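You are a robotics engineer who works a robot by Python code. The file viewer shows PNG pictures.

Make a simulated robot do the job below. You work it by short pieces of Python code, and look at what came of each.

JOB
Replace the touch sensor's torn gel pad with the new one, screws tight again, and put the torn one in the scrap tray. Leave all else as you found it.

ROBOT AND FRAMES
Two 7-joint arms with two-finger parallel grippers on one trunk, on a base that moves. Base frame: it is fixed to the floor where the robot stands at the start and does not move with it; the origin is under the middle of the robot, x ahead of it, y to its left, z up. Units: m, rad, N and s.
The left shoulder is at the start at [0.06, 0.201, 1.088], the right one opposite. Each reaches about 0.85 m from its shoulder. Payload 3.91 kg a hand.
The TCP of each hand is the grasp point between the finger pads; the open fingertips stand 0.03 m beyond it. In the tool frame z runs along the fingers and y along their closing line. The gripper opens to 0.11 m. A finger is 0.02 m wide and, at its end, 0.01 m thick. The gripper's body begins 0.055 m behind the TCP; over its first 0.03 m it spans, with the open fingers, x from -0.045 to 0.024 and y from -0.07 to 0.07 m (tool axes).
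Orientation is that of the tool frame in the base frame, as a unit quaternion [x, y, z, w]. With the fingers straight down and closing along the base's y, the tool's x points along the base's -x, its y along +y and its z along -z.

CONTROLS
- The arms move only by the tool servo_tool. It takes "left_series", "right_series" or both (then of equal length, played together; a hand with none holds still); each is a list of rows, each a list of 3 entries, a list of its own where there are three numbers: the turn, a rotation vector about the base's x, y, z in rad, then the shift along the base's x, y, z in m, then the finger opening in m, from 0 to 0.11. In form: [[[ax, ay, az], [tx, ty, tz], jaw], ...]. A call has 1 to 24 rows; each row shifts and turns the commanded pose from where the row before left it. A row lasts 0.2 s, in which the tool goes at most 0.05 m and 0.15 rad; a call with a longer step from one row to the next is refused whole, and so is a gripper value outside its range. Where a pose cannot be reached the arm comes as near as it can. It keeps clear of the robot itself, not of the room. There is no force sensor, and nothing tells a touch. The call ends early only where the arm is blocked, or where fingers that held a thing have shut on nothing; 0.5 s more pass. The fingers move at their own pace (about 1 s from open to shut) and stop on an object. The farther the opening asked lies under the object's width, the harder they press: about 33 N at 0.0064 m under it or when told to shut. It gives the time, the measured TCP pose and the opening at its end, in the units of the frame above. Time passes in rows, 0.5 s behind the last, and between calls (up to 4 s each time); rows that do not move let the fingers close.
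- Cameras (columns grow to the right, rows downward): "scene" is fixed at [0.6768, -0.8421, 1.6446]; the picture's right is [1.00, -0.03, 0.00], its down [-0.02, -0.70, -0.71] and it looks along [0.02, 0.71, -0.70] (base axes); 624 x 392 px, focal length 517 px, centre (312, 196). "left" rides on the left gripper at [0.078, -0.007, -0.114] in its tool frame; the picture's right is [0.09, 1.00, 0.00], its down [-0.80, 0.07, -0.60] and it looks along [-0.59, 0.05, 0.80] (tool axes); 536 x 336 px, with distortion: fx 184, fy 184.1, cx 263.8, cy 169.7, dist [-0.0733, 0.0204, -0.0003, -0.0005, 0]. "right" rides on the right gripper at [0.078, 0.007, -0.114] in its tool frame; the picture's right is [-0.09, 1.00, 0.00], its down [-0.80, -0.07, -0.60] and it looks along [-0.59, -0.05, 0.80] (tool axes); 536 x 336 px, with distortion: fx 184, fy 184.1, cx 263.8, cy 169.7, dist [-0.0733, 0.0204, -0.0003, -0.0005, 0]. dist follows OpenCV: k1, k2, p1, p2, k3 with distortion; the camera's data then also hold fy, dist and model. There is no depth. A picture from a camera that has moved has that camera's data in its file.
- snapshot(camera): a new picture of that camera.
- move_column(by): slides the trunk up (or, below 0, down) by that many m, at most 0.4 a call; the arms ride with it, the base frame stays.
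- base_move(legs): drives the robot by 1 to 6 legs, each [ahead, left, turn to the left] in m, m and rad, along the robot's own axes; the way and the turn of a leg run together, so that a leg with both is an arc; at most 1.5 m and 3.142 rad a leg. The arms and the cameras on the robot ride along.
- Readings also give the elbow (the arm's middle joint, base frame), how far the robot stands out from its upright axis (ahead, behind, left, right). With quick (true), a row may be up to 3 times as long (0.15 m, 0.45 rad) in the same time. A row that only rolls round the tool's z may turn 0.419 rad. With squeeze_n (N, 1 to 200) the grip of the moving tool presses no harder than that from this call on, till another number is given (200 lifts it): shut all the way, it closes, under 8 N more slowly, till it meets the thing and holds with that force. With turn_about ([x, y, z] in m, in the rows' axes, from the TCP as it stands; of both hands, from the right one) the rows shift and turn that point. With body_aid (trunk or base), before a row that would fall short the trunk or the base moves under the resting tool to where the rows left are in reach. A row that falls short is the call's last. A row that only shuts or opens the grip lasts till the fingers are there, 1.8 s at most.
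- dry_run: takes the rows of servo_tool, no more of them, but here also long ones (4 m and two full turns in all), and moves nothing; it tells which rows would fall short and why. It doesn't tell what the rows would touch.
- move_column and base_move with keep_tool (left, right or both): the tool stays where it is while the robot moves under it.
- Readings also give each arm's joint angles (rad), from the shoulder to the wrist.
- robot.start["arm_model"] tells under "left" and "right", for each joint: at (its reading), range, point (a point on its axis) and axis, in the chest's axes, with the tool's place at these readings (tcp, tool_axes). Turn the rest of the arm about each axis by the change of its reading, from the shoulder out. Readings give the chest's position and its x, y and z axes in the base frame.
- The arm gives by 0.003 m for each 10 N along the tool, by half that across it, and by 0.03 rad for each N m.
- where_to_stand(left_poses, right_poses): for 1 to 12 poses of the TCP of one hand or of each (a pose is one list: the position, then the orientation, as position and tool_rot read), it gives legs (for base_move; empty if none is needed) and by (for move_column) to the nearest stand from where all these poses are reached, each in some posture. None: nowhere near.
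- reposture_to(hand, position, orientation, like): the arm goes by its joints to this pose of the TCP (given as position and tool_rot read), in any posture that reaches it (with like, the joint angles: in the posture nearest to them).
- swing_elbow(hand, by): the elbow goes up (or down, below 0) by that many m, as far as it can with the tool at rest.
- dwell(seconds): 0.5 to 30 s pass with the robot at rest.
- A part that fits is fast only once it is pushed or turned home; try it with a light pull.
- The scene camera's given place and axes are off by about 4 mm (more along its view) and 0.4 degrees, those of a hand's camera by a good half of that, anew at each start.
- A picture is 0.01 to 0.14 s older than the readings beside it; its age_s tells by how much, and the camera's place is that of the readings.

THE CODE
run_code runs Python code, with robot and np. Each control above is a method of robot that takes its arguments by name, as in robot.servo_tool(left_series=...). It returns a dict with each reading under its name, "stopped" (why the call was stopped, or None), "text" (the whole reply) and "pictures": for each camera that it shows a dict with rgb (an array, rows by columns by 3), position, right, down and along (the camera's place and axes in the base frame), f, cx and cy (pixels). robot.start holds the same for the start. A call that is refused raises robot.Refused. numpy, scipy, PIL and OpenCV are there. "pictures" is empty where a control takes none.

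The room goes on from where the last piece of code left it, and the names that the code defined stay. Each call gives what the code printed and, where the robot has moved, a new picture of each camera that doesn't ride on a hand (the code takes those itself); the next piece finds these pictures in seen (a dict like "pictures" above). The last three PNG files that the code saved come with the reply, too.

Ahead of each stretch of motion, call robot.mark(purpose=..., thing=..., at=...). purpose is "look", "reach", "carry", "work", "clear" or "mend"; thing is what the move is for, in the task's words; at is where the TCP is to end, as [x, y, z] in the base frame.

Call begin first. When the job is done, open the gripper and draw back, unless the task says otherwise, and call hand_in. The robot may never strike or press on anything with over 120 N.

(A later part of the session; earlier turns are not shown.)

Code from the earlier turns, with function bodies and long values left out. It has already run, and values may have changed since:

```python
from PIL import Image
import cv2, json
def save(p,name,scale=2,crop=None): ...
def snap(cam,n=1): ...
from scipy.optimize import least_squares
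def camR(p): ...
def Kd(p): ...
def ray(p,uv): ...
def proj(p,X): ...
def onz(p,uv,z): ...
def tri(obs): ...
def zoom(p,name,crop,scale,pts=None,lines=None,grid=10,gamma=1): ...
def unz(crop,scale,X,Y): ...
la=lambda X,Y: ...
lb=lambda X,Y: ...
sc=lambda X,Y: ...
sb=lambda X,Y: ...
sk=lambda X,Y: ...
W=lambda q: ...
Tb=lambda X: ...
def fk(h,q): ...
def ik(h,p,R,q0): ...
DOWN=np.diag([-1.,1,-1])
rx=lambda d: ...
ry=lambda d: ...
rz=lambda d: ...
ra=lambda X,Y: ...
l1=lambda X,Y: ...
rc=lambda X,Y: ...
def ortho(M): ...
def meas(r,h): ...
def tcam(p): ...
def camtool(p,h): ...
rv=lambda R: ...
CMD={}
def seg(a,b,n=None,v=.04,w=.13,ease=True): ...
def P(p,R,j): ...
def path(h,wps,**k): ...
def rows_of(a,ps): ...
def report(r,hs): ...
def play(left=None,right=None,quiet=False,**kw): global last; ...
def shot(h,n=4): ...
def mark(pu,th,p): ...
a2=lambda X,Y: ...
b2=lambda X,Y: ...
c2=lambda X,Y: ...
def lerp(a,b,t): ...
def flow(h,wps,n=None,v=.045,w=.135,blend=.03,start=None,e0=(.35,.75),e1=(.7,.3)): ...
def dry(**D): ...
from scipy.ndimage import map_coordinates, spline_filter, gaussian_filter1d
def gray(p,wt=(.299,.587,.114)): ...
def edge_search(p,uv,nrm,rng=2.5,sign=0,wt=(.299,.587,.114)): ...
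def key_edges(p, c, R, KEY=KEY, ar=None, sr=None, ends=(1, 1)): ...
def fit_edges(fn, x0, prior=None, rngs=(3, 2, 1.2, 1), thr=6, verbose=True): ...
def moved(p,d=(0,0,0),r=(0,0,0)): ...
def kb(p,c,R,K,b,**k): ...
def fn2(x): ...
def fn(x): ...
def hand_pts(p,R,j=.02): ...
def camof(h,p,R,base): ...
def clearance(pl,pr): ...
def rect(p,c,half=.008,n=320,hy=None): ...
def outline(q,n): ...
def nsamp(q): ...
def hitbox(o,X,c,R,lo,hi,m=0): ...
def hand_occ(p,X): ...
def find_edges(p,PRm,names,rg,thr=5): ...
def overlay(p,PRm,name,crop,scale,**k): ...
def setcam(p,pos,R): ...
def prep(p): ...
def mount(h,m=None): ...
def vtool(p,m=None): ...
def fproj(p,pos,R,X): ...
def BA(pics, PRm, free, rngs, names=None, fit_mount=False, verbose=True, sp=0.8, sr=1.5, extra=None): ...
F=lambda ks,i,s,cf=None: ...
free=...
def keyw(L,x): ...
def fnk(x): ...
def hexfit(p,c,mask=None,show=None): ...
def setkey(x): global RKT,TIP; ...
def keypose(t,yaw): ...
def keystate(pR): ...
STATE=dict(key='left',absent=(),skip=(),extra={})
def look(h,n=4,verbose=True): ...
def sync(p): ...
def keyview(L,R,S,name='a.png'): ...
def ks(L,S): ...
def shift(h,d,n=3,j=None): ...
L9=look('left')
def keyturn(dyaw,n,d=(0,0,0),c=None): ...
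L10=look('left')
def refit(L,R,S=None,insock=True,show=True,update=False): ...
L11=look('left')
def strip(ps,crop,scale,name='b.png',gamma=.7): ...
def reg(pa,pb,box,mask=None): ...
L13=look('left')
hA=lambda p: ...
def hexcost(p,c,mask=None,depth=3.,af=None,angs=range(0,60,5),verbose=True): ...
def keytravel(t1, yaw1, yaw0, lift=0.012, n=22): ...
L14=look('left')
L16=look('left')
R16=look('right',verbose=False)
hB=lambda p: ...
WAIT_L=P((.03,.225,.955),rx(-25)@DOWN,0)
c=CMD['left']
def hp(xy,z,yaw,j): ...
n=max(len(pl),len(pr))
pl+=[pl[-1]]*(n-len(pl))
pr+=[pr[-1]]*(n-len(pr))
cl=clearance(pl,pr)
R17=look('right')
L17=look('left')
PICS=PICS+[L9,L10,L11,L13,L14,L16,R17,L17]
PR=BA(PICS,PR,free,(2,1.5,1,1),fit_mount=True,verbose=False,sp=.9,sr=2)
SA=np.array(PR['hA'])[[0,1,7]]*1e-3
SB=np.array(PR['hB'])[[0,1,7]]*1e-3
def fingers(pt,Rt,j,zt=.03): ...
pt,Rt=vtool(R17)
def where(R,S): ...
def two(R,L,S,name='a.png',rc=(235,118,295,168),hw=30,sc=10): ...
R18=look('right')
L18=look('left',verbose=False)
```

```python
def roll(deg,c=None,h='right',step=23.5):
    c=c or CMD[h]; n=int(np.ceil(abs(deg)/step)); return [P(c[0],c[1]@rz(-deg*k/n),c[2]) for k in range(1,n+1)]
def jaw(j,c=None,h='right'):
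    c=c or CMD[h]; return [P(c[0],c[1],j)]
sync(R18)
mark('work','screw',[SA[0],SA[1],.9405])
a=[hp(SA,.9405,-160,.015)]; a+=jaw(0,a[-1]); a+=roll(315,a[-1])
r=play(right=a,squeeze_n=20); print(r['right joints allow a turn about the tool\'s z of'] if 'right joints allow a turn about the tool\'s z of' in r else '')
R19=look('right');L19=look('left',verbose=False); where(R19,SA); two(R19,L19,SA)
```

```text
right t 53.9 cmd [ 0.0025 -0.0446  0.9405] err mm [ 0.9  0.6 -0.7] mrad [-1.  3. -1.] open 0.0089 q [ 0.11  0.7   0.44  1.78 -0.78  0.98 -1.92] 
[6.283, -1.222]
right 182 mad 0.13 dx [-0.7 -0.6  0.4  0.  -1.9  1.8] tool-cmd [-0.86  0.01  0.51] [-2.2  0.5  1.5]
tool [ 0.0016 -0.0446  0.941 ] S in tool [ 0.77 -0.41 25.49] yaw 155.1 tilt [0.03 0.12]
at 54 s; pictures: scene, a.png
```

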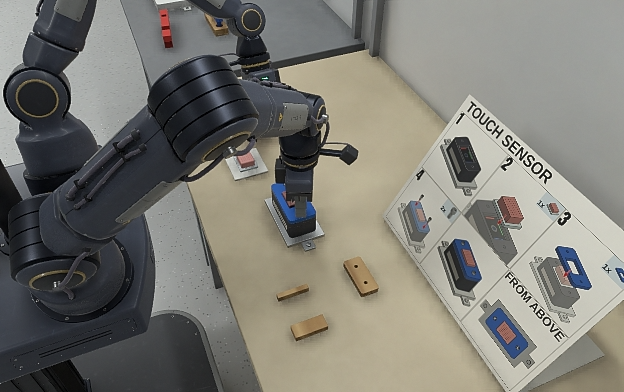

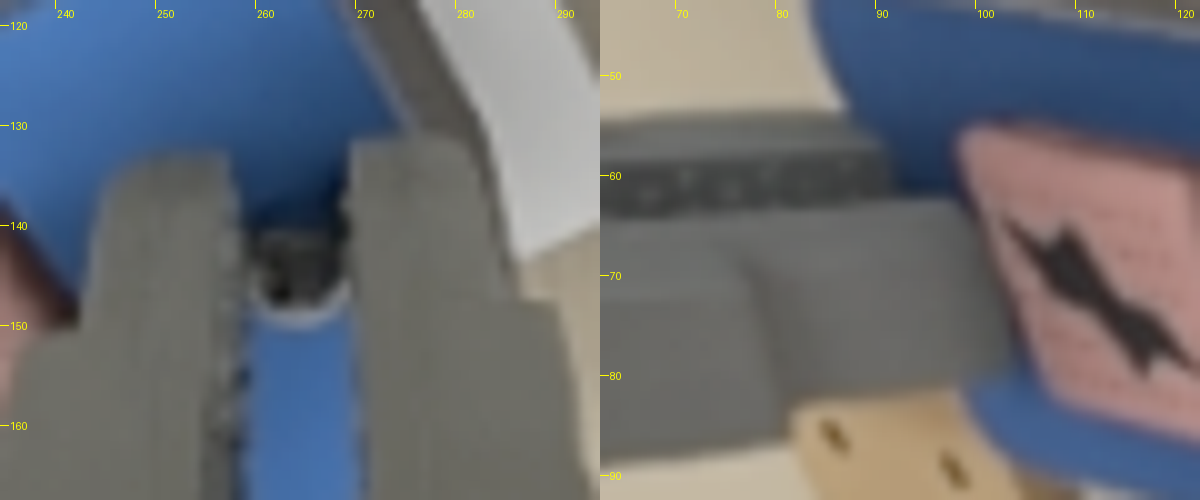

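```python
a=roll(47); a+=jaw(.015,a[-1]); a+=roll(-362,a[-1])
r=play(right=a)
R20=look('right');L20=look('left',verbose=False); where(R20,SA); two(R20,L20,SA)
def headrise(Ra,Rb,S,za=0):
    # how far the head in Rb stands above the head in Ra (same view), mm
    ua=proj(Ra,S+[0,0,za*1e-3])[0]; box=(int(ua[0])-6,int(ua[1])-6,int(ua[0])+8,int(ua[1])+8); ga,gb=gray(Ra),gray(Rb)
    Y,X=np.mgrid[box[1]:box[3],box[0]:box[2]].astype(float); m=np.hypot(X-ua[0],Y-ua[1])<6; X=X[m];Y=Y[m]
    A=map_coordinates(ga,[Y,X],order=3,prefilter=False); best=None
    for z0 in np.arange(-1,8,1.):
        def f(x):
            d=proj(Rb,S+[0,0,x[0]*1e-3])[0]-ua; return map_coordinates(gb,[Y+d[1],X+d[0]+x[1]],order=3,prefilter=False)*x[2]+x[3]-A
        s=least_squares(f,[z0,0,1,0],diff_step=None)
        if best is None or s.cost<best.cost: best=s
    return best.x[:2].round(2),np.sqrt(2*best.cost/len(A)).round(1)
print(headrise(R18,R20,SA))
```

```text
right t 58.6 cmd [ 0.0025 -0.0446  0.9405] err mm [-0.9  0.  -0.3] mrad [-0. -4. -3.] open 0.0151 q [-0.8   0.84 -0.84  1.78  0.34  0.8   2.7 ] 
right 331 mad 0.14 dx [ 0.1 -0.1  1.   3.3  2.   1.4] tool-cmd [-0.73  0.32  0.31] [ 3.2 -2.7 -1.8]
tool [ 0.0018 -0.0443  0.9408] S in tool [ 0.48  0.6  25.29] yaw -160.1 tilt [-0.15 -0.18]
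(array([1.24, 0.37]), np.float64(12.9))
at 59 s; pictures: scene, a.png
```

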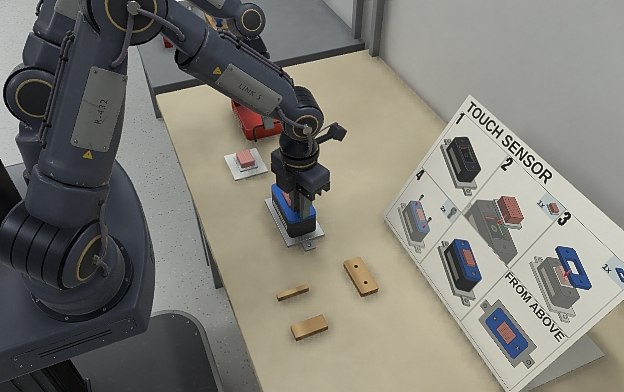

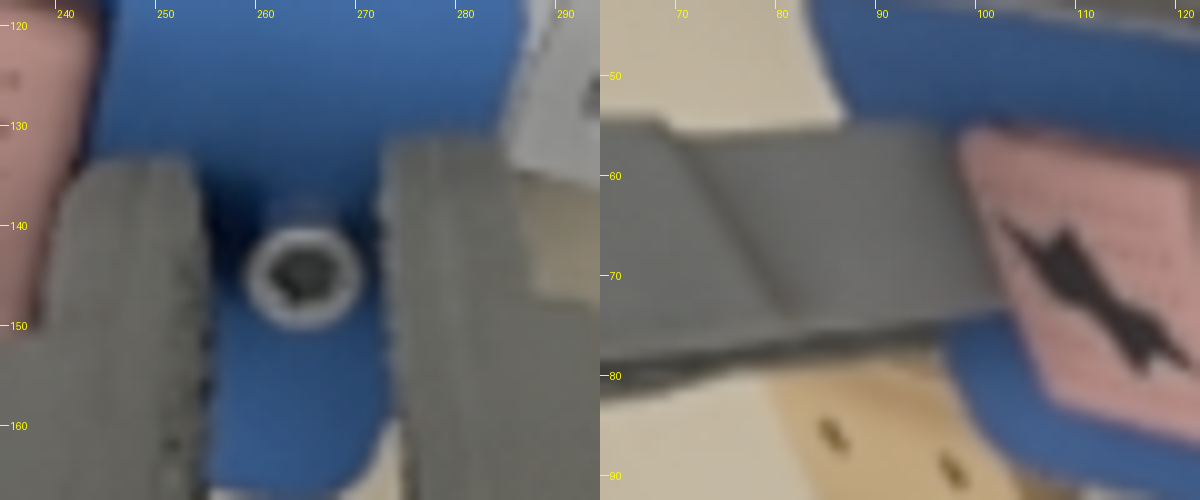

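```python
def stroke_out(S,z,pull=.002,deg=362):
    a=[hp(S,z,-160,.015)]; a+=jaw(0,a[-1]); a+=roll(deg,a[-1])
    if pull: a+=[P(a[-1][0]+[0,0,.001+pull],a[-1][1],0)]
    return a
sync(R20)
r=play(right=stroke_out(SA,.9412))
R21=look('right');L21=look('left',verbose=False); where(R21,SA); two(R21,L21,SA); print(headrise(R19,R21,SA,.87))
```

```text
right t 63.5 cmd [ 0.0025 -0.0446  0.9442] err mm [ 0.4 -0.4 -2.7] mrad [-8.  4.  7.] open 0.009 q [ 0.23  0.75  0.62  1.78 -0.9   1.06 -2.66] 
right 322 mad 0.14 dx [-0.4  0.1  0.5  0.9  0.5 -7.4] tool-cmd [-0.5  -0.14 -2.29] [-6.6  4.1  0.1]
tool [ 0.002  -0.0447  0.9419] S in tool [ 0.68 -0.06 26.38] yaw -158.0 tilt [0.23 0.38]
(array([ 1.28, -0.88]), np.float64(17.1))
at 63 s; pictures: scene, a.png
```

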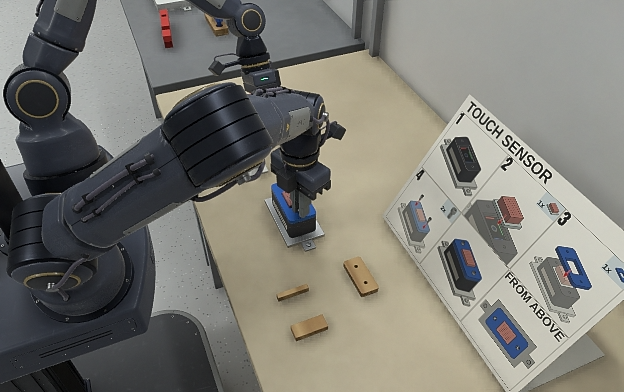

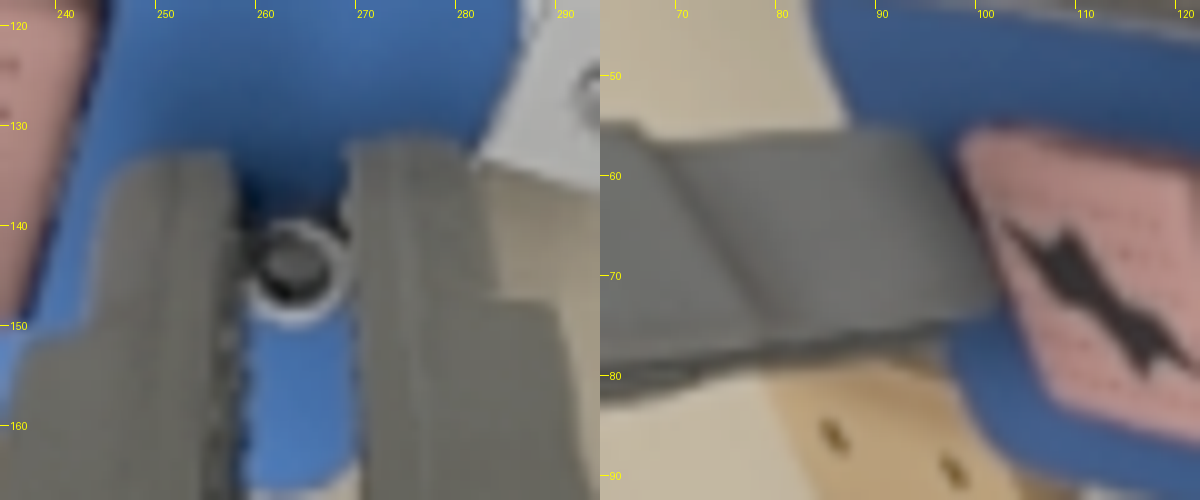

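```python
def windback(dz=-.002,deg=-362):
    c=CMD['right']; a=[P(c[0]+[0,0,dz],c[1],0)] if dz else [c]
    a=(a if dz else [])+jaw(.015,a[-1]); a+=roll(deg,a[-1]); return a
r=play(right=windback())
R22=look('right'); where(R22,SA); print(headrise(R18,R22,SA),headrise(R20,R22,SA,1.0))
sync(R22)
r=play(right=stroke_out(SA,.9420))
R23=look('right');L23=look('left',verbose=False); where(R23,SA); two(R23,L23,SA); print(headrise(R21,R23,SA,2.0))
```

```text
right t 68.4 cmd [ 0.0025 -0.0446  0.9422] err mm [ 0.1  0.1 -0.1] mrad [-4.  4. -0.] open 0.0148 q [-0.8   0.84 -0.84  1.78  0.33  0.81  2.71] 
right 326 mad 0.13 dx [ 0.3 -0.8  0.1  1.2  1.1  0.1] tool-cmd [-0.09 -0.85 -0.1 ] [-3.9  3.2  0.1]
tool [ 0.0024 -0.0454  0.9421] S in tool [ 0.49 -0.84 26.58] yaw -160.0 tilt [0.18 0.22]
(array([2.36, 0.48]), np.float64(13.7)) (array([2.03, 0.17]), np.float64(16.1))
right t 73.2 cmd [ 0.0025 -0.0446  0.945 ] err mm [-0.6  0.9 -2.1] mrad [ 0. -2.  5.] open 0.0088 q [ 0.23  0.74  0.62  1.78 -0.89  1.05 -2.66] 
right 324 mad 0.15 dx [ 0.2 -0.6 -0.1  0.7  0.8 -8.6] tool-cmd [-0.52 -0.29 -1.97] [ 0.9 -1.2 -2.3]
tool [ 0.002  -0.0449  0.943 ] S in tool [ 0.56 -0.07 27.51] yaw -158.1 tilt [-0.07 -0.05]
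(array([3.02, 0.03]), np.float64(4.0))
at 73 s; pictures: scene, a.png
```

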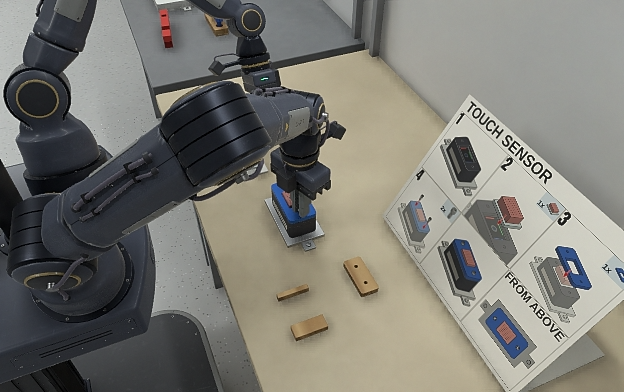

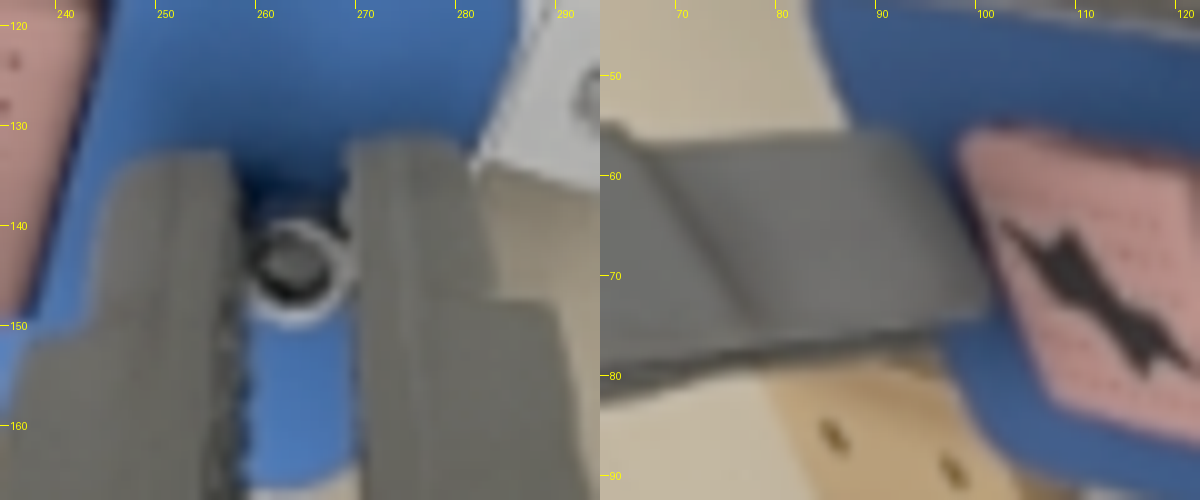

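```python
r=play(right=windback())
R24=look('right'); where(R24,SA); print(headrise(R22,R24,SA,2.0))
sync(R24)
r=play(right=stroke_out(SA,.9428))
R25=look('right');L25=look('left',verbose=False); where(R25,SA); two(R25,L25,SA); print(headrise(R23,R25,SA,3.0))
```

```text
right t 77.5 cmd [ 0.0025 -0.0446  0.943 ] err mm [-0.4  1.4  0.3] mrad [-2. -4. -5.] open 0.0146 q [-0.8   0.83 -0.83  1.78  0.32  0.8   2.72] 
right 327 mad 0.11 dx [-0.2 -0.2 -0.   2.   0.8  5.8] tool-cmd [-0.54  0.85  0.72] [ 0.6 -3.8  1.2]
tool [ 0.002  -0.0437  0.9437] S in tool [ 0.11  0.96 28.21] yaw -159.9 tilt [-0.22 -0.03]
(array([ 2.82, -0.36]), np.float64(10.9))
right t 82.5 cmd [ 0.0025 -0.0446  0.9458] err mm [ 0.5 -0.5 -0.9] mrad [-2.  4.  1.] open 0.0088 q [ 0.24  0.74  0.62  1.78 -0.89  1.06 -2.66] 
right 330 mad 0.15 dx [-0.  -0.3 -0.6  2.6  1.   1. ] tool-cmd [-0.35 -0.89 -0.83] [1.5 3.2 2.8]
tool [ 0.0022 -0.0455  0.945 ] S in tool [ 0.73 -0.62 29.46] yaw -157.8 tilt [ 0.18 -0.09]
(array([6.06, 0.71]), np.float64(9.2))
at 82 s; pictures: scene, a.png
```

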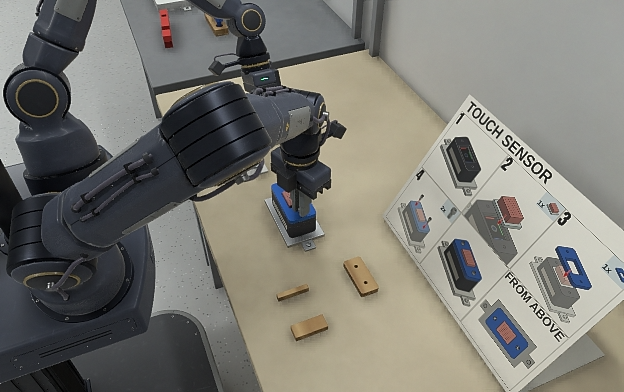

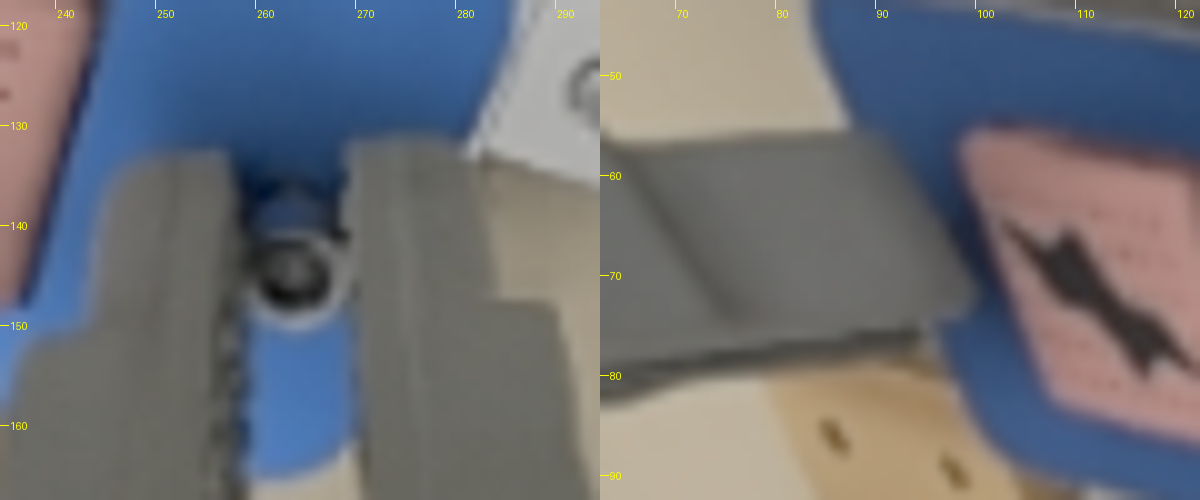

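```python
H2=np.array(PR['h2'])[[0,1,7]]*1e-3; H1=np.array(PR['h1'])[[0,1,7]]*1e-3
mark('carry','screw',H2+[0,0,.032])
r=play(right=shift('right',[0,.0004,.004],n=2))
R26=look('right')
if vtool(R26)[0][2]>CMD['right'][0][2]-.0018:
    r=play(right=shift('right',[0,0,.012],n=3))
    R27=look('right');L27=look('left',verbose=False); where(R27,SA); two(R27,L27,SA+[0,0,.015],rc=(235,108,295,158))
```

```text
right t 83.1 cmd [ 0.0025 -0.0442  0.9498] err mm [ 0.3 -0.7 -1.3] mrad [-2.  2. -1.] open 0.0088 q [ 0.23  0.74  0.62  1.77 -0.88  1.06 -2.66] 
right 323 mad 0.13 dx [-0.  -0.6 -0.6  2.   1.5 -0.5] tool-cmd [-0.15 -1.28 -1.52] [ 0.5  2.5 -3. ]
right t 84.0 cmd [ 0.0025 -0.0442  0.9618] err mm [ 1.  -0.8 -1.8] mrad [-2.  2. -1.] open 0.0088 q [ 0.23  0.72  0.64  1.76 -0.86  1.09 -2.68] 
right 338 mad 0.13 dx [ 0.2 -0.8  0.1  1.9 -0.3 -1.1] tool-cmd [ 0.22 -1.46 -1.51] [ 0.4  2.2 -2.8]
tool [ 0.0027 -0.0456  0.9603] S in tool [ 0.27 -1.01 44.77] yaw -158.2 tilt [ 0.13 -0.02]
at 84 s; pictures: scene, a.png
```

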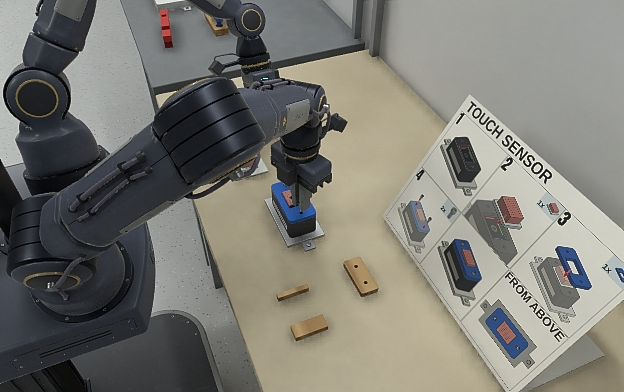

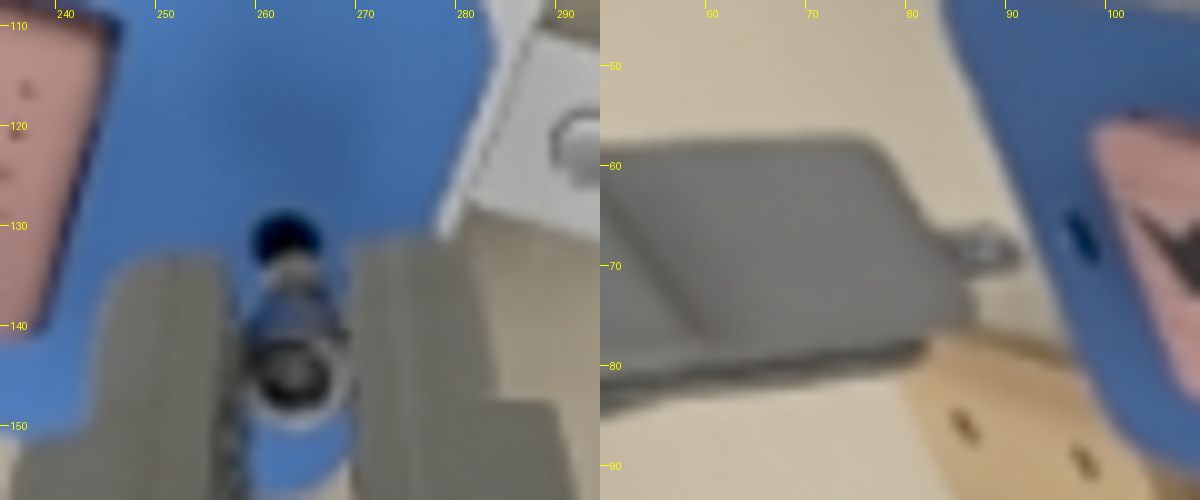

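```python
def screw_lines(p,top,ax,L=.012):
    e1=np.cross(ax,[1,0,0]);e1/=np.linalg.norm(e1);e2=np.cross(ax,e1); th=np.linspace(0,2*np.pi,40); C=np.outer(np.cos(th),e1)+np.outer(np.sin(th),e2)
    def hull(r,a,b):
        Q=np.vstack([proj(p,top+ax*d+r*C) for d in(a,b)]).astype(np.float32); H=cv2.convexHull(Q)[:,0]; return np.vstack([H,H[:1]])
    return [proj(p,top+.005*C),hull(.005,0,.006),hull(.003,.006,.006+L)]
def screw_view(R,L,sx,name='a.png',Ls=.012):
    pt,Rt=vtool(R); top=pt+Rt@np.array(sx[:3])*1e-3; ax=Rt@ry(sx[3])@[0,0,1.]; ims=[]
    for p in(R,L):
        u=proj(p,top+ax*.01)[0].round().astype(int); cr_=(u[0]-16,u[1]-16,u[0]+16,u[1]+16)
        ims.append(np.vstack([np.array(zoom(p,None,cr_,14,gamma=.7,lines=ln)) for ln in(screw_lines(p,top,ax,Ls),None)]))
    Image.fromarray(np.hstack(ims)).save(name); print('tip',top+ax*(.006+Ls))
screw_view(R27,L27,[.3,0,23.8,0])
```

```text
tip [ 0.0029 -0.0455  0.9185]
at 84 s; pictures: a.png
```

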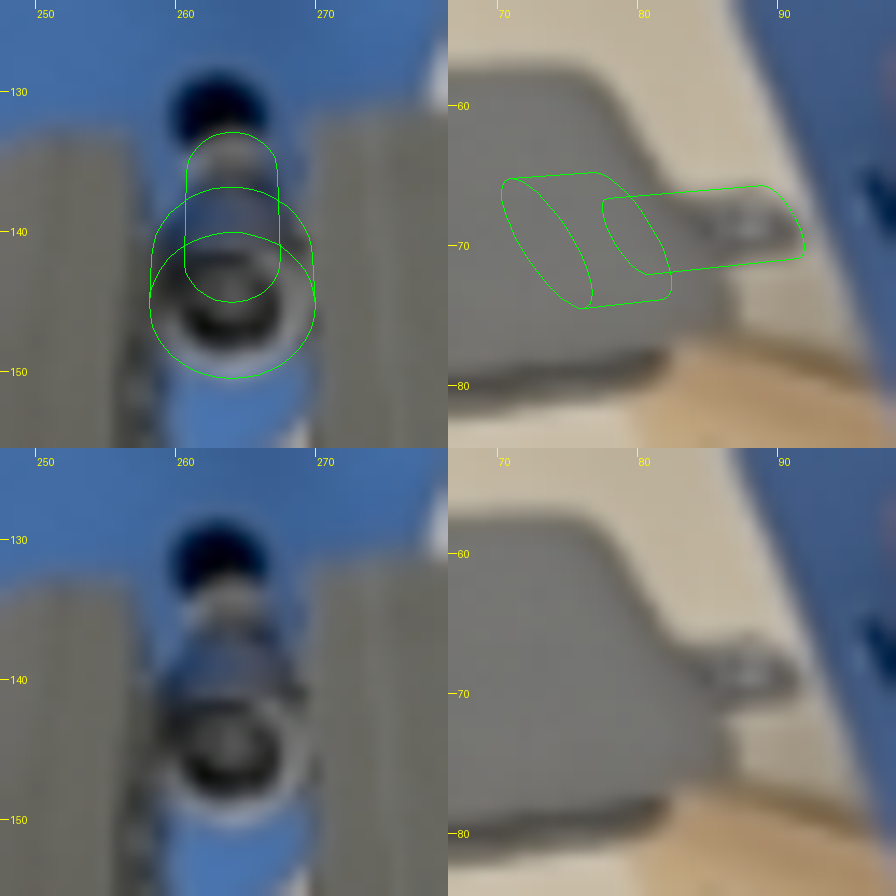

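```python
STATE['absent']=('hA',)
sync(R27)
STIP=np.array([.0003,0,.0418])
def tippose(t,yaw,j=0,tip=None):
    R=rz(yaw)@DOWN; return P(np.array(t)-R@(STIP if tip is None else tip),R,j)
a=flow('right',[tippose([.012,-.07,.932],185),tippose([.058,-.2,.905],110),tippose(H2+[0,0,.004],90)],w=.145)
r=play(right=a)
R28=look('right');L28=look('left',verbose=False); where(R28,H2); two(R28,L28,H2+[0,0,.015],rc=(235,108,295,158))
```

```text
right t 88.1 cmd [ 0.0612 -0.2116  0.9086] err mm [-0.3 -0.1  0.1] mrad [-1.  2.  6.] open 0.0088 q [ 0.32  0.73  0.22  1.54 -0.63  0.93 -1.34] 
right 101 mad 0.17 dx [-0.3 -0.  -0.6 -0.2 -1.3  1.4] tool-cmd [-0.18  0.46  0.35] [-3.1 -0.6  6.1]
tool [ 0.061  -0.2112  0.9089] S in tool [ 0.62 -0.15 46.15] yaw 90.3 tilt [-0.04  0.18]
at 88 s; pictures: scene, a.png
```

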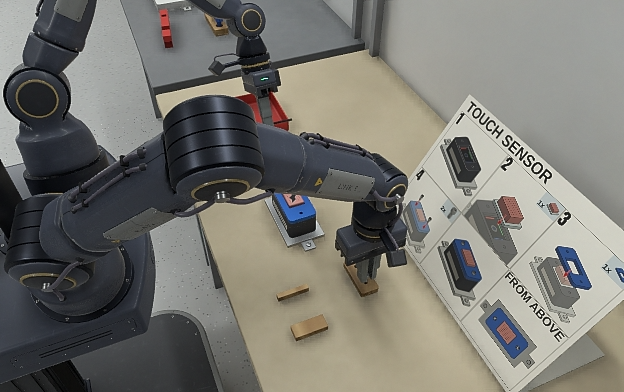

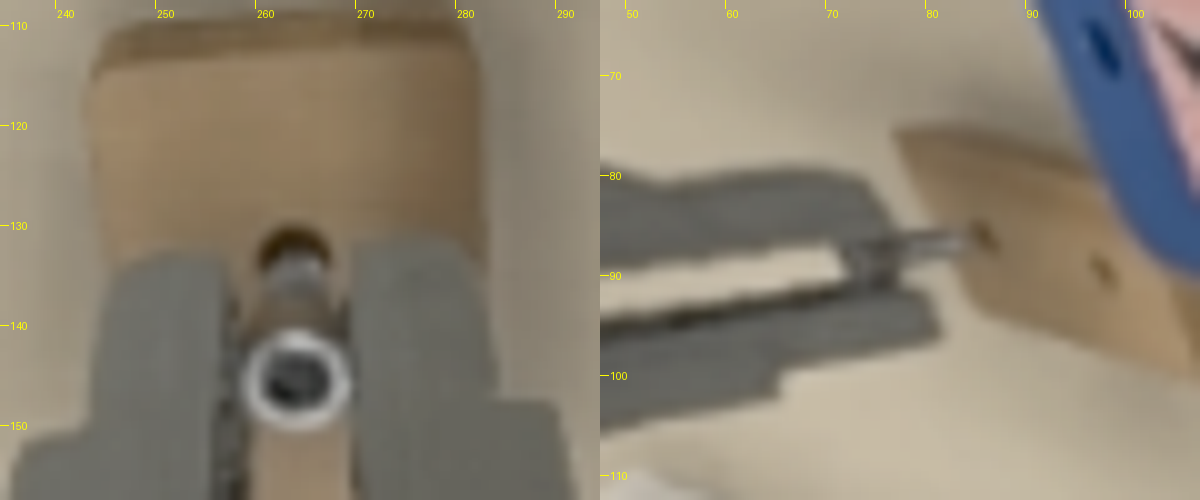

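```python
sync(R28)
r=play(right=[tippose(H2+[0,0,z],90) for z in(.002,0,-.003)])
R29=look('right'); where(R29,H2)
if vtool(R29)[0][2]<CMD['right'][0][2]+.0013:
    r=play(right=shift('right',[0,0,-.006],n=2))
    R29=look('right'); where(R29,H2)
L29=look('left',verbose=False); two(R29,L29,H2+[0,0,.015],rc=(235,108,295,158))
```

```text
right t 89.1 cmd [ 0.0612 -0.2116  0.9016] err mm [ 0.9 -1.1 -0.2] mrad [ 6. -1.  0.] open 0.0088 q [ 0.32  0.74  0.21  1.53 -0.62  0.92 -1.34] 
right 93 mad 0.15 dx [-0.2  0.2  0.3 -0.5 -0.6  0.7] tool-cmd [ 0.42 -0.23  1.04] [ 3.2 -1.5 -1.8]
tool [ 0.0616 -0.2119  0.9026] S in tool [ 0.19  0.48 39.84] yaw 89.9 tilt [-0.09 -0.18]
right t 89.7 cmd [ 0.0612 -0.2116  0.8956] err mm [0.4 0.7 1.7] mrad [ 6. -1.  0.] open 0.0088 q [ 0.33  0.75  0.21  1.53 -0.63  0.9  -1.33] 
right 96 mad 0.13 dx [-0.4  0.2  0.2 -0.1 -0.5  0.4] tool-cmd [0.19 0.83 1.65] [ 4.9 -0.8 -0.6]
tool [ 0.0614 -0.2108  0.8972] S in tool [ 1.3   0.22 34.44] yaw 90.0 tilt [-0.04 -0.28]
at 90 s; pictures: scene, a.png
```

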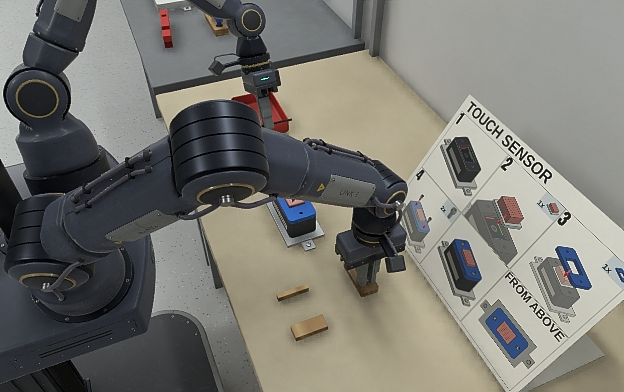

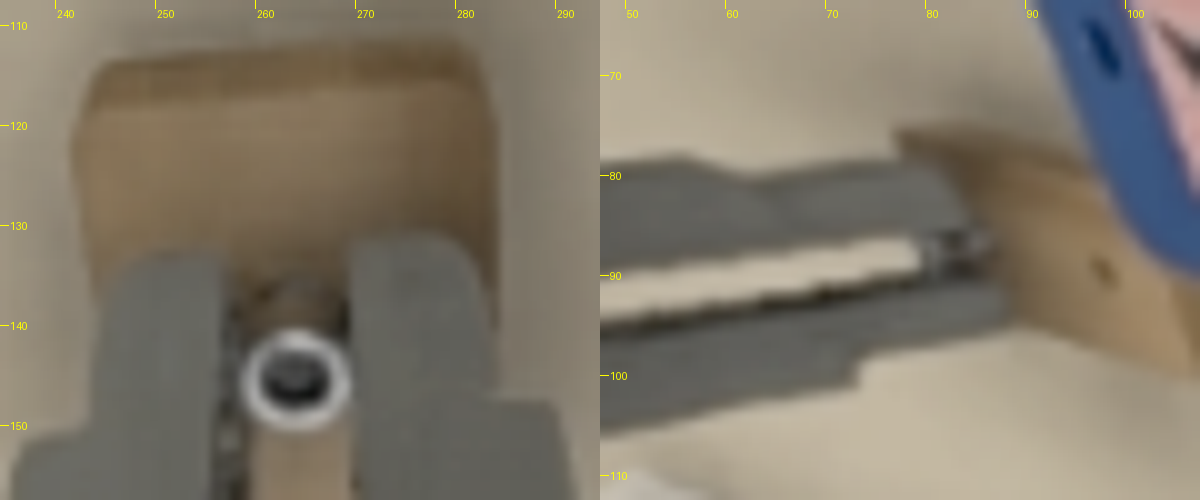

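```python
mark('clear','screw',CMD['right'][0]+[0,0,.03])
r=play(right=jaw(.017))
R30=look('right');L30=look('left',verbose=False); two(R30,L30,H2+[0,0,.015],'b.png',rc=(235,108,295,158))
sync(R30)
print(clearance([CMD['left']],[hp(SB,.9405,y,.015) for y in range(-160,202,20)])[0])
a=flow('right',[hp(H2,.935,78,.017),hp((.045,-.12),.968,35,.017),hp(SB,.962,-60,.017)],w=.148,e1=(.9,.8))
a+=roll(-70,a[-1]); print(len(a))
mark('reach','screw',[SB[0],SB[1],.9405])
r=play(right=a)
R31=look('right');L31=look('left',verbose=False); where(R31,SB); zoom(L31,'a.png',(50,30,180,110),8,gamma=.7)
```

```text
right t 90.2 cmd [ 0.0612 -0.2116  0.8956] err mm [ 1.3  0.2 -0.6] mrad [6. 2. 0.] open 0.0166 q [ 0.32  0.75  0.21  1.53 -0.63  0.9  -1.33] 
right 108 mad 0.12 dx [-0.6  0.4  0.3  0.2 -0.1  0. ] tool-cmd [0.7  0.93 0.65] [ 4.2 -0.2 -1.3]
[0.06  0.057 0.04  0.033 0.032 0.043 0.066 0.06  0.065 0.054 0.054 0.075 0.091 0.081 0.062 0.053 0.057 0.065 0.06 ]
22
right t 95.8 cmd [0.0028 0.0412 0.962 ] err mm [ 0.  -2.1 -0.9] mrad [-2.  1.  0.] open 0.0166 q [-0.82  0.82 -0.59  1.67  0.12  0.88  2.55] 
right 127 mad 0.08 dx [ 0.3  0.1 -0.2  1.3 -0.6  0. ] tool-cmd [-0.25 -1.13 -0.43] [-0.6  0.9  0.6]
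tool [0.0025 0.0401 0.9616] S in tool [ 1.07 -0.52 46.05] yaw -130.0 tilt [0.05 0.04]
at 96 s; pictures: scene, b.png, a.png
```

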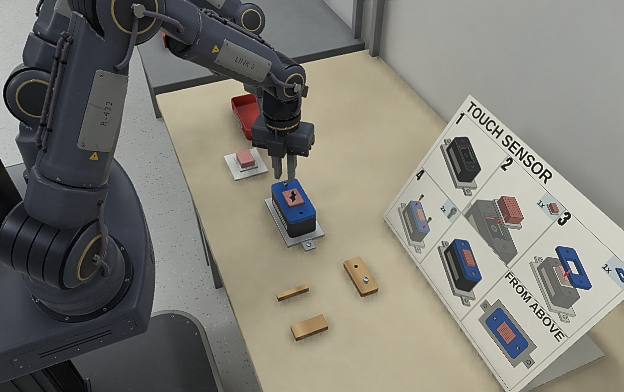

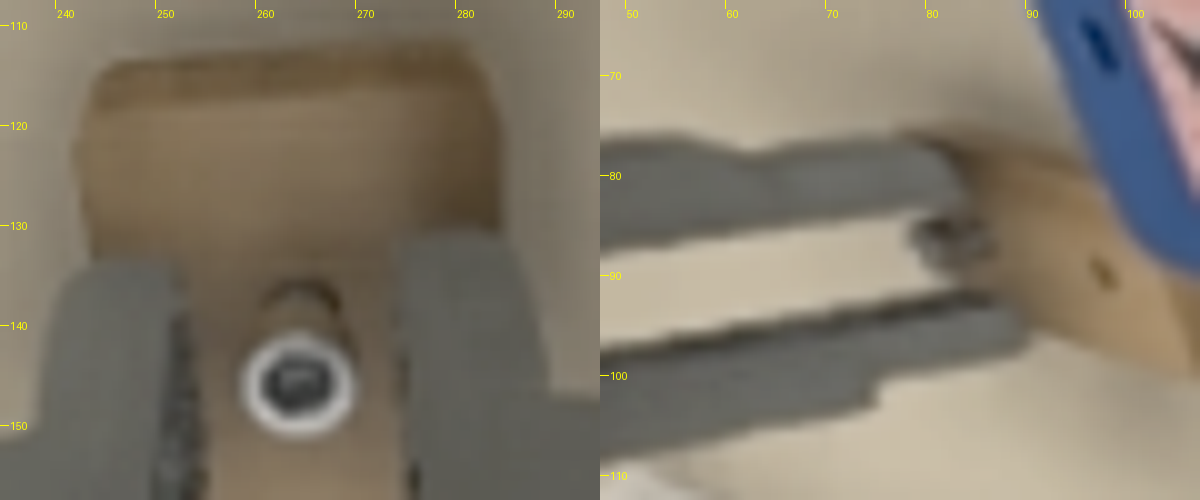

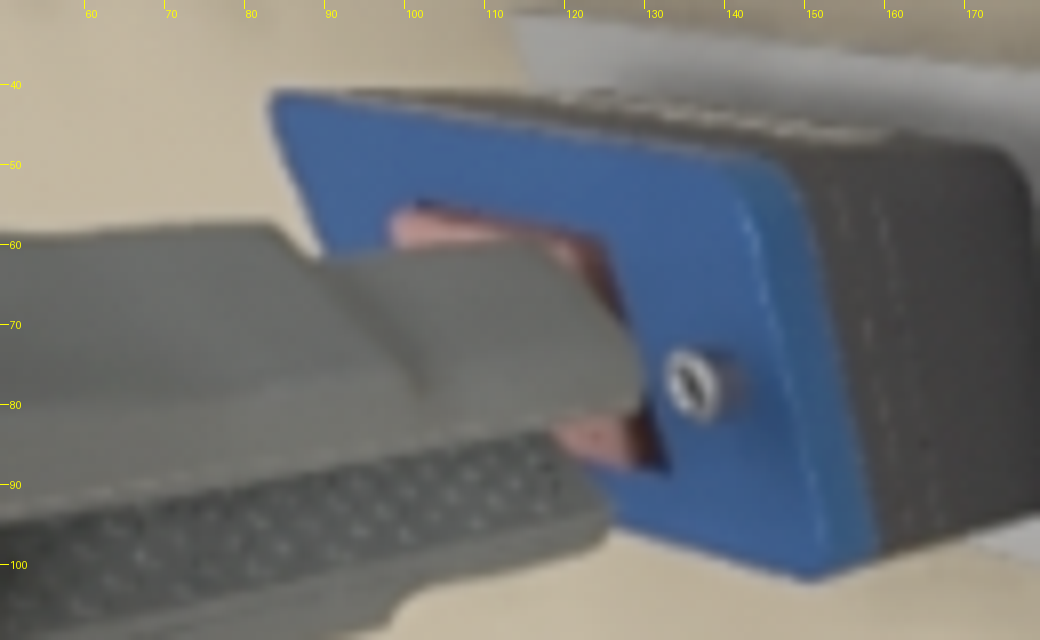

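```python
print(r["right joints allow a turn about the tool's z of"])
STATE['absent']=('hA','h2')
sync(R31)
r=play(right=path('right',[hp(SB,.9405,-142,.015)],n=4))
R32=look('right'); where(R32,SB); sync(R32)
print(r["right joints allow a turn about the tool's z of"])
def stroke_out(S,z,pull=.002,deg=358,y0=-142):
    a=[hp(S,z,y0,.015)]; a+=jaw(0,a[-1]); a+=roll(deg,a[-1],step=23.9)
    if pull: a+=[P(a[-1][0]+[0,0,.001+pull],a[-1][1],0)]
    return a
assert np.abs((vtool(R32)[0]-[SB[0],SB[1],.9405])).max()<.002
mark('work','screw',[SB[0],SB[1],.945])
r=play(right=stroke_out(SB,.9405,0)); r=play(right=windback(0,-358))
R33=look('right');L33=look('left',verbose=False); where(R33,SB); two(R33,L33,SB); print(headrise(R32,R33,SB))
```

```text
[1.222, -6.283]
right t 97.2 cmd [0.0028 0.0412 0.9405] err mm [-1.4  1.2 -0. ] mrad [-2. -0. -3.] open 0.0166 q [-0.83  0.88 -0.63  1.69  0.19  0.83  2.71] 
right 194 mad 0.11 dx [ 0.  -0.5 -0.6  1.4  0.   0.2] tool-cmd [-0.95  0.4  -0.  ] [ 0.8 -2.  -1.8]
tool [0.0018 0.0416 0.9405] S in tool [ 0.46  0.89 24.98] yaw -142.1 tilt [-0.11 -0.05]
[0.873, -6.283]
right t 101.7 cmd [0.0028 0.0412 0.9405] err mm [0.5 1.3 0.6] mrad [-0.  2.  9.] open 0.0085 q [ 0.1   0.92  0.74  1.68 -0.99  1.16 -2.69] 
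right t 105.7 cmd [0.0028 0.0412 0.9405] err mm [ 0.3  0.2 -0.1] mrad [-4. -3. -3.] open 0.0146 q [-0.83  0.88 -0.64  1.68  0.2   0.83  2.7 ] 
right 194 mad 0.16 dx [-0.4  0.3  0.4  1.5  0.4  8. ] tool-cmd [0.38 0.32 0.66] [-2.7 -2.8  5.1]
tool [0.0032 0.0416 0.9412] S in tool [-0.51 -0.08 25.64] yaw -141.7 tilt [-0.16  0.15]
(array([ 1.36, -0.02]), np.float64(12.3))
at 106 s; pictures: scene, a.png
```

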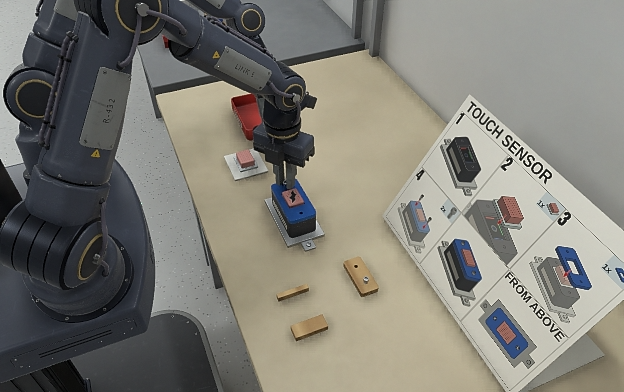

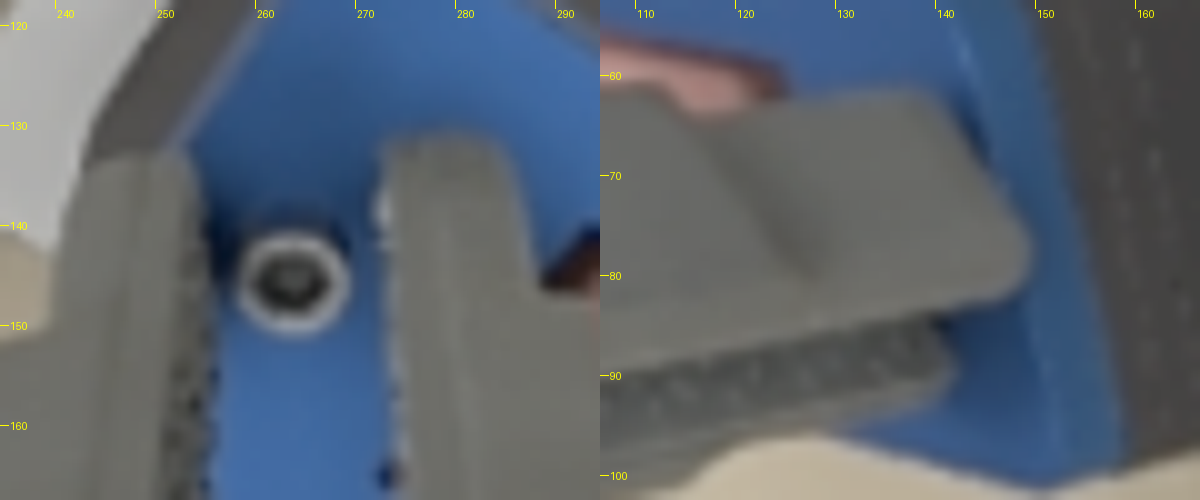

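```python
STATE['skip']=('hB',)
Rp=R33
for k,z in enumerate((.9413,.9421)):
    sync(Rp); r=play(right=stroke_out(SB,z,0)); r=play(right=windback(0,-358))
    Rn=look('right'); where(Rn,SB); print(headrise(Rp,Rn,SB,k+1.)); Rp=Rn
sync(Rp); r=play(right=stroke_out(SB,.9429,.003))
R34=look('right');L34=look('left',verbose=False); where(R34,SB); two(R34,L34,SB)
```

```text
right t 110.0 cmd [0.0028 0.0412 0.9413] err mm [1.3 0.2 1.4] mrad [3. 6. 7.] open 0.0085 q [ 0.12  0.93  0.76  1.68 -1.    1.18 -2.68] 
right t 114.3 cmd [0.0028 0.0412 0.9413] err mm [ 0.7  0.5 -0.5] mrad [  1.   4. -10.] open 0.0145 q [-0.81  0.87 -0.6   1.68  0.17  0.83  2.73] 
right 177 mad 0.13 dx [-1.2 -0.5  0.5 -0.1 -0.2  5.4] tool-cmd [-0.44 -0.13  0.45] [ 2.3  0.8 -3.6]
tool [0.0024 0.0411 0.9417] S in tool [ 0.41  0.23 26.23] yaw -142.2 tilt [ 0.05 -0.13]
(array([ 2.06, -0.33]), np.float64(12.1))
right t 118.9 cmd [0.0028 0.0412 0.9421] err mm [2.1 0.6 0.5] mrad [-1.  6.  4.] open 0.0086 q [ 0.12  0.93  0.76  1.67 -1.    1.18 -2.68] 
right t 122.9 cmd [0.0028 0.0412 0.9421] err mm [ 1.6  0.1 -1.8] mrad [ 1.  4. -3.] open 0.0145 q [-0.81  0.87 -0.61  1.68  0.17  0.83  2.72] 
right 173 mad 0.11 dx [-1.1 -0.2  0.3  1.2  0.1  5.1] tool-cmd [ 0.1  -0.05 -0.64] [5.  3.7 1.5]
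tool [0.0029 0.0412 0.9415] S in tool [-0.05  0.06 25.94] yaw -141.9 tilt [ 0.21 -0.29]
(array([2.97, 0.06]), np.float64(9.1))
right t 127.6 cmd [0.0028 0.0412 0.9469] err mm [ 1.5 -0.1 -0.4] mrad [-10.  -3.   4.] open 0.0088 q [ 0.12  0.92  0.77  1.67 -1.01  1.2  -2.67] 
right 207 mad 0.12 dx [-0.3  0.1 -0.2  1.2 -0.8  0.5] tool-cmd [ 0.6  -0.21  0.12] [-6.1 -3.4  3.6]
tool [0.0034 0.041  0.947 ] S in tool [-0.33 -0.74 31.5 ] yaw -143.8 tilt [-0.2   0.35]
at 128 s; pictures: scene, a.png
```

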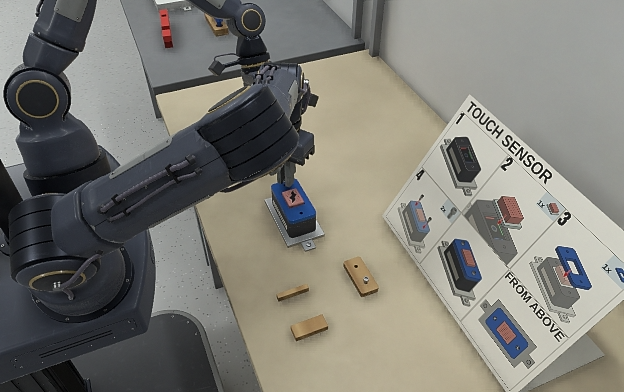

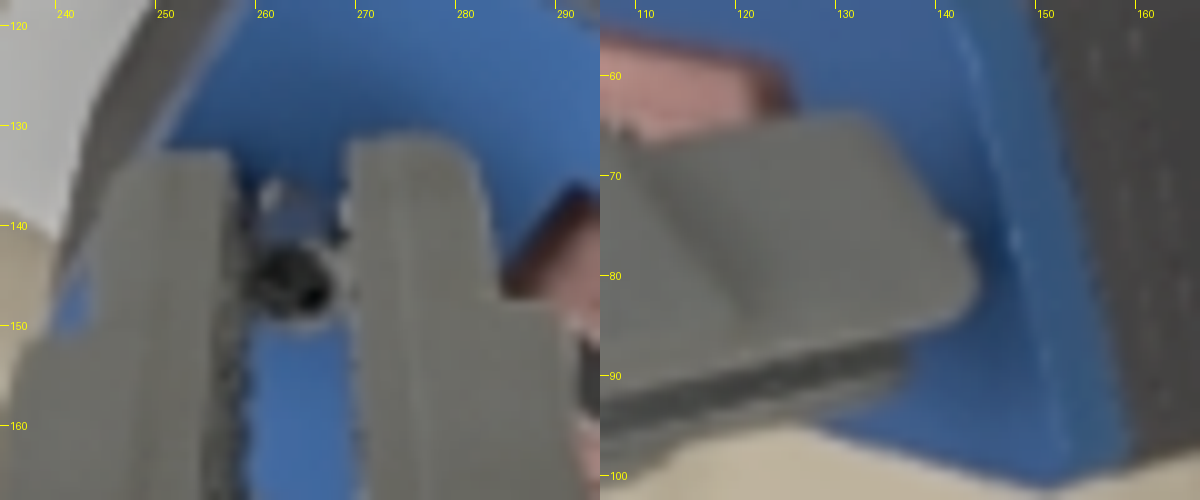

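```python
sync(R34); STATE['absent']=('hA','hB','h2'); STATE['skip']=()
mark('carry','screw',H1+[0,0,.035])
c=CMD['right']; a=[P(c[0]+[0,0,.004],c[1],0),P(c[0]+[0,0,.011],c[1],0)]
a+=flow('right',[tippose([.004,.035,.932],210),tippose([.04,-.09,.93],145),tippose(H1+[0,0,.03],100),tippose(H1+[0,0,.004],90)],w=.145,start=a[-1],e0=(.7,))
r=play(right=a)
R35=look('right');L35=look('left',verbose=False); where(R35,H1); screw_view(R35,L35,[.3,0,23.8,0]); zoom(L35,'b.png',(50,30,180,110),8,gamma=.7)
```

```text
right t 132.4 cmd [ 0.0615 -0.1716  0.9086] err mm [ 1.2 -1.  -1.6] mrad [2. 1. 5.] open 0.0088 q [ 0.33  0.76  0.34  1.56 -0.73  0.96 -1.18] 
right 114 mad 0.18 dx [-0.9  0.4  0.5 -0.3  0.2 -0.7] tool-cmd [ 0.5   0.09 -0.44] [0.4 2.4 2.3]
tool [ 0.062  -0.1716  0.9081] S in tool [ 0.41  0.4  45.36] yaw 90.1 tilt [ 0.14 -0.02]
tip [ 0.0619 -0.1718  0.8663]
at 132 s; pictures: scene, a.png, b.png
```

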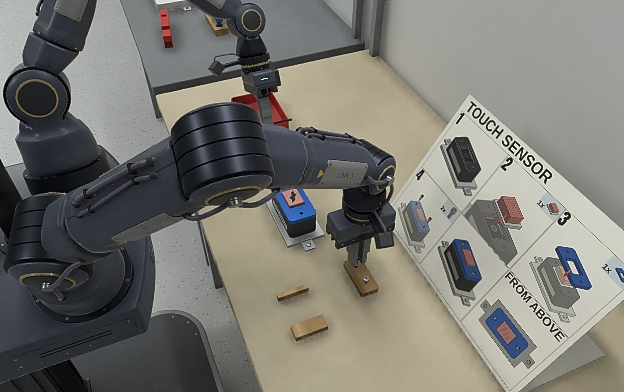

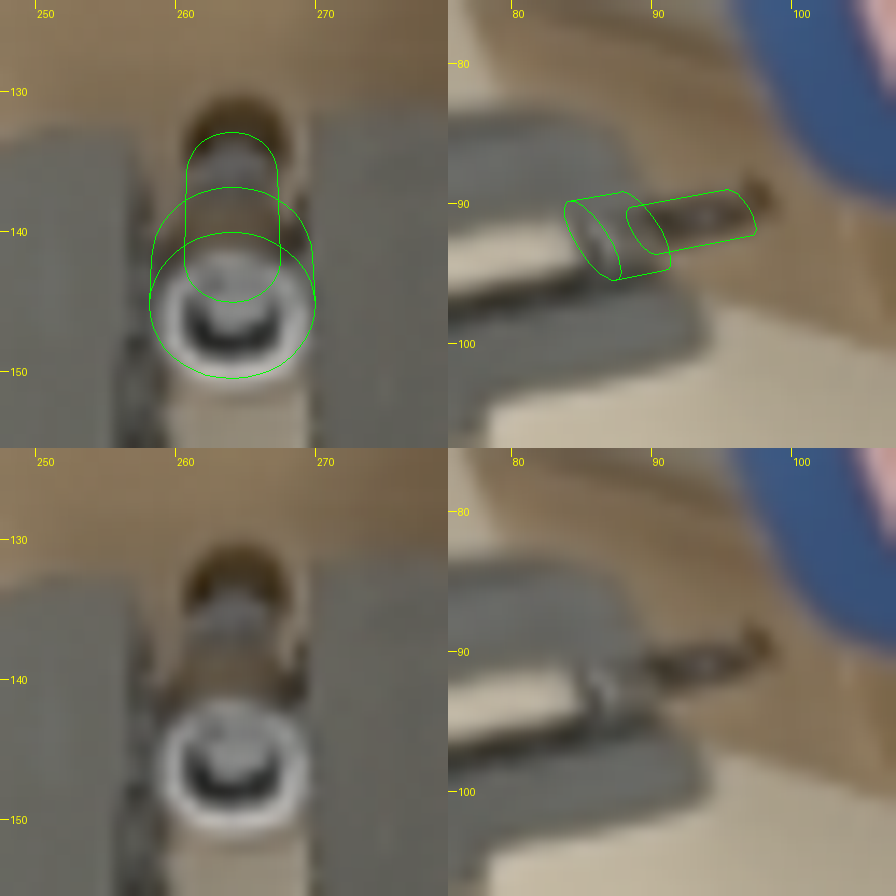

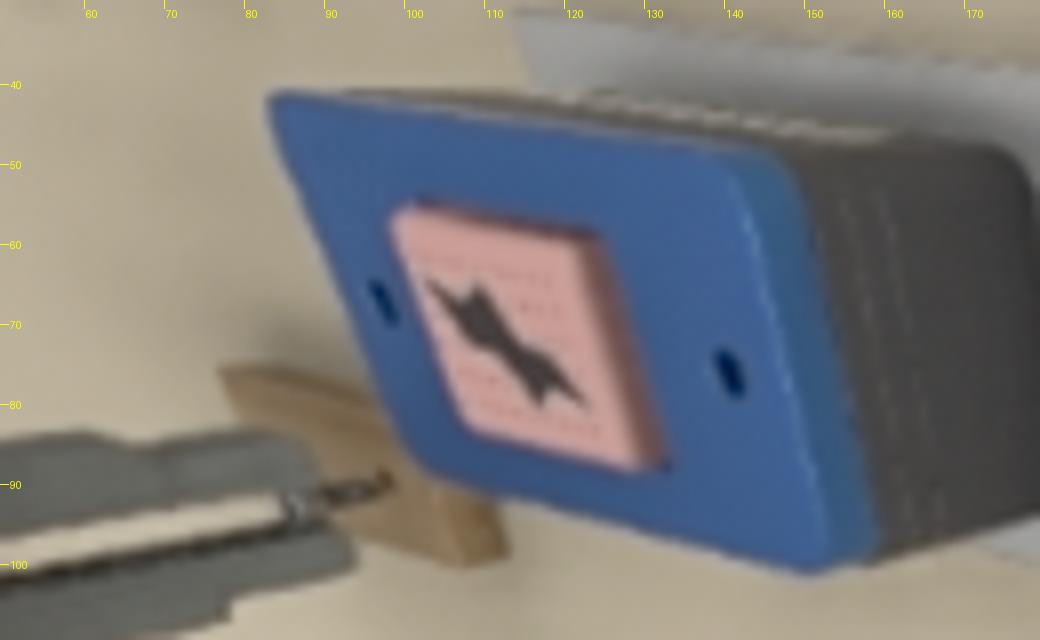

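```python
sync(R35); tp=np.array([-.0003,0,.0415])
r=play(right=[tippose(H1+[0,0,z],90,tip=tp) for z in(.002,0,-.003,-.0055,-.007)])
R36=look('right'); where(R36,H1)
assert vtool(R36)[0][2]<CMD['right'][0][2]+.0015
mark('clear','screw',CMD['right'][0]+[0,0,.03])
L36=look('left',verbose=False); two(R36,L36,H1+[0,0,.015],rc=(235,108,295,158))
```

```text
right t 133.6 cmd [ 0.0615 -0.1722  0.8973] err mm [ 1.  -0.1  0.3] mrad [-2. -1. -5.] open 0.0088 q [ 0.33  0.78  0.33  1.56 -0.75  0.94 -1.16] 
right 119 mad 0.14 dx [-0.5 -0.4  0.  -0.6 -0.4 -0.4] tool-cmd [ 0.61 -0.15  0.24] [-2.4 -1.2 -6.2]
tool [ 0.0621 -0.1724  0.8975] S in tool [-0.53  0.65 34.73] yaw 89.6 tilt [-0.07  0.14]
at 134 s; pictures: scene, a.png
```

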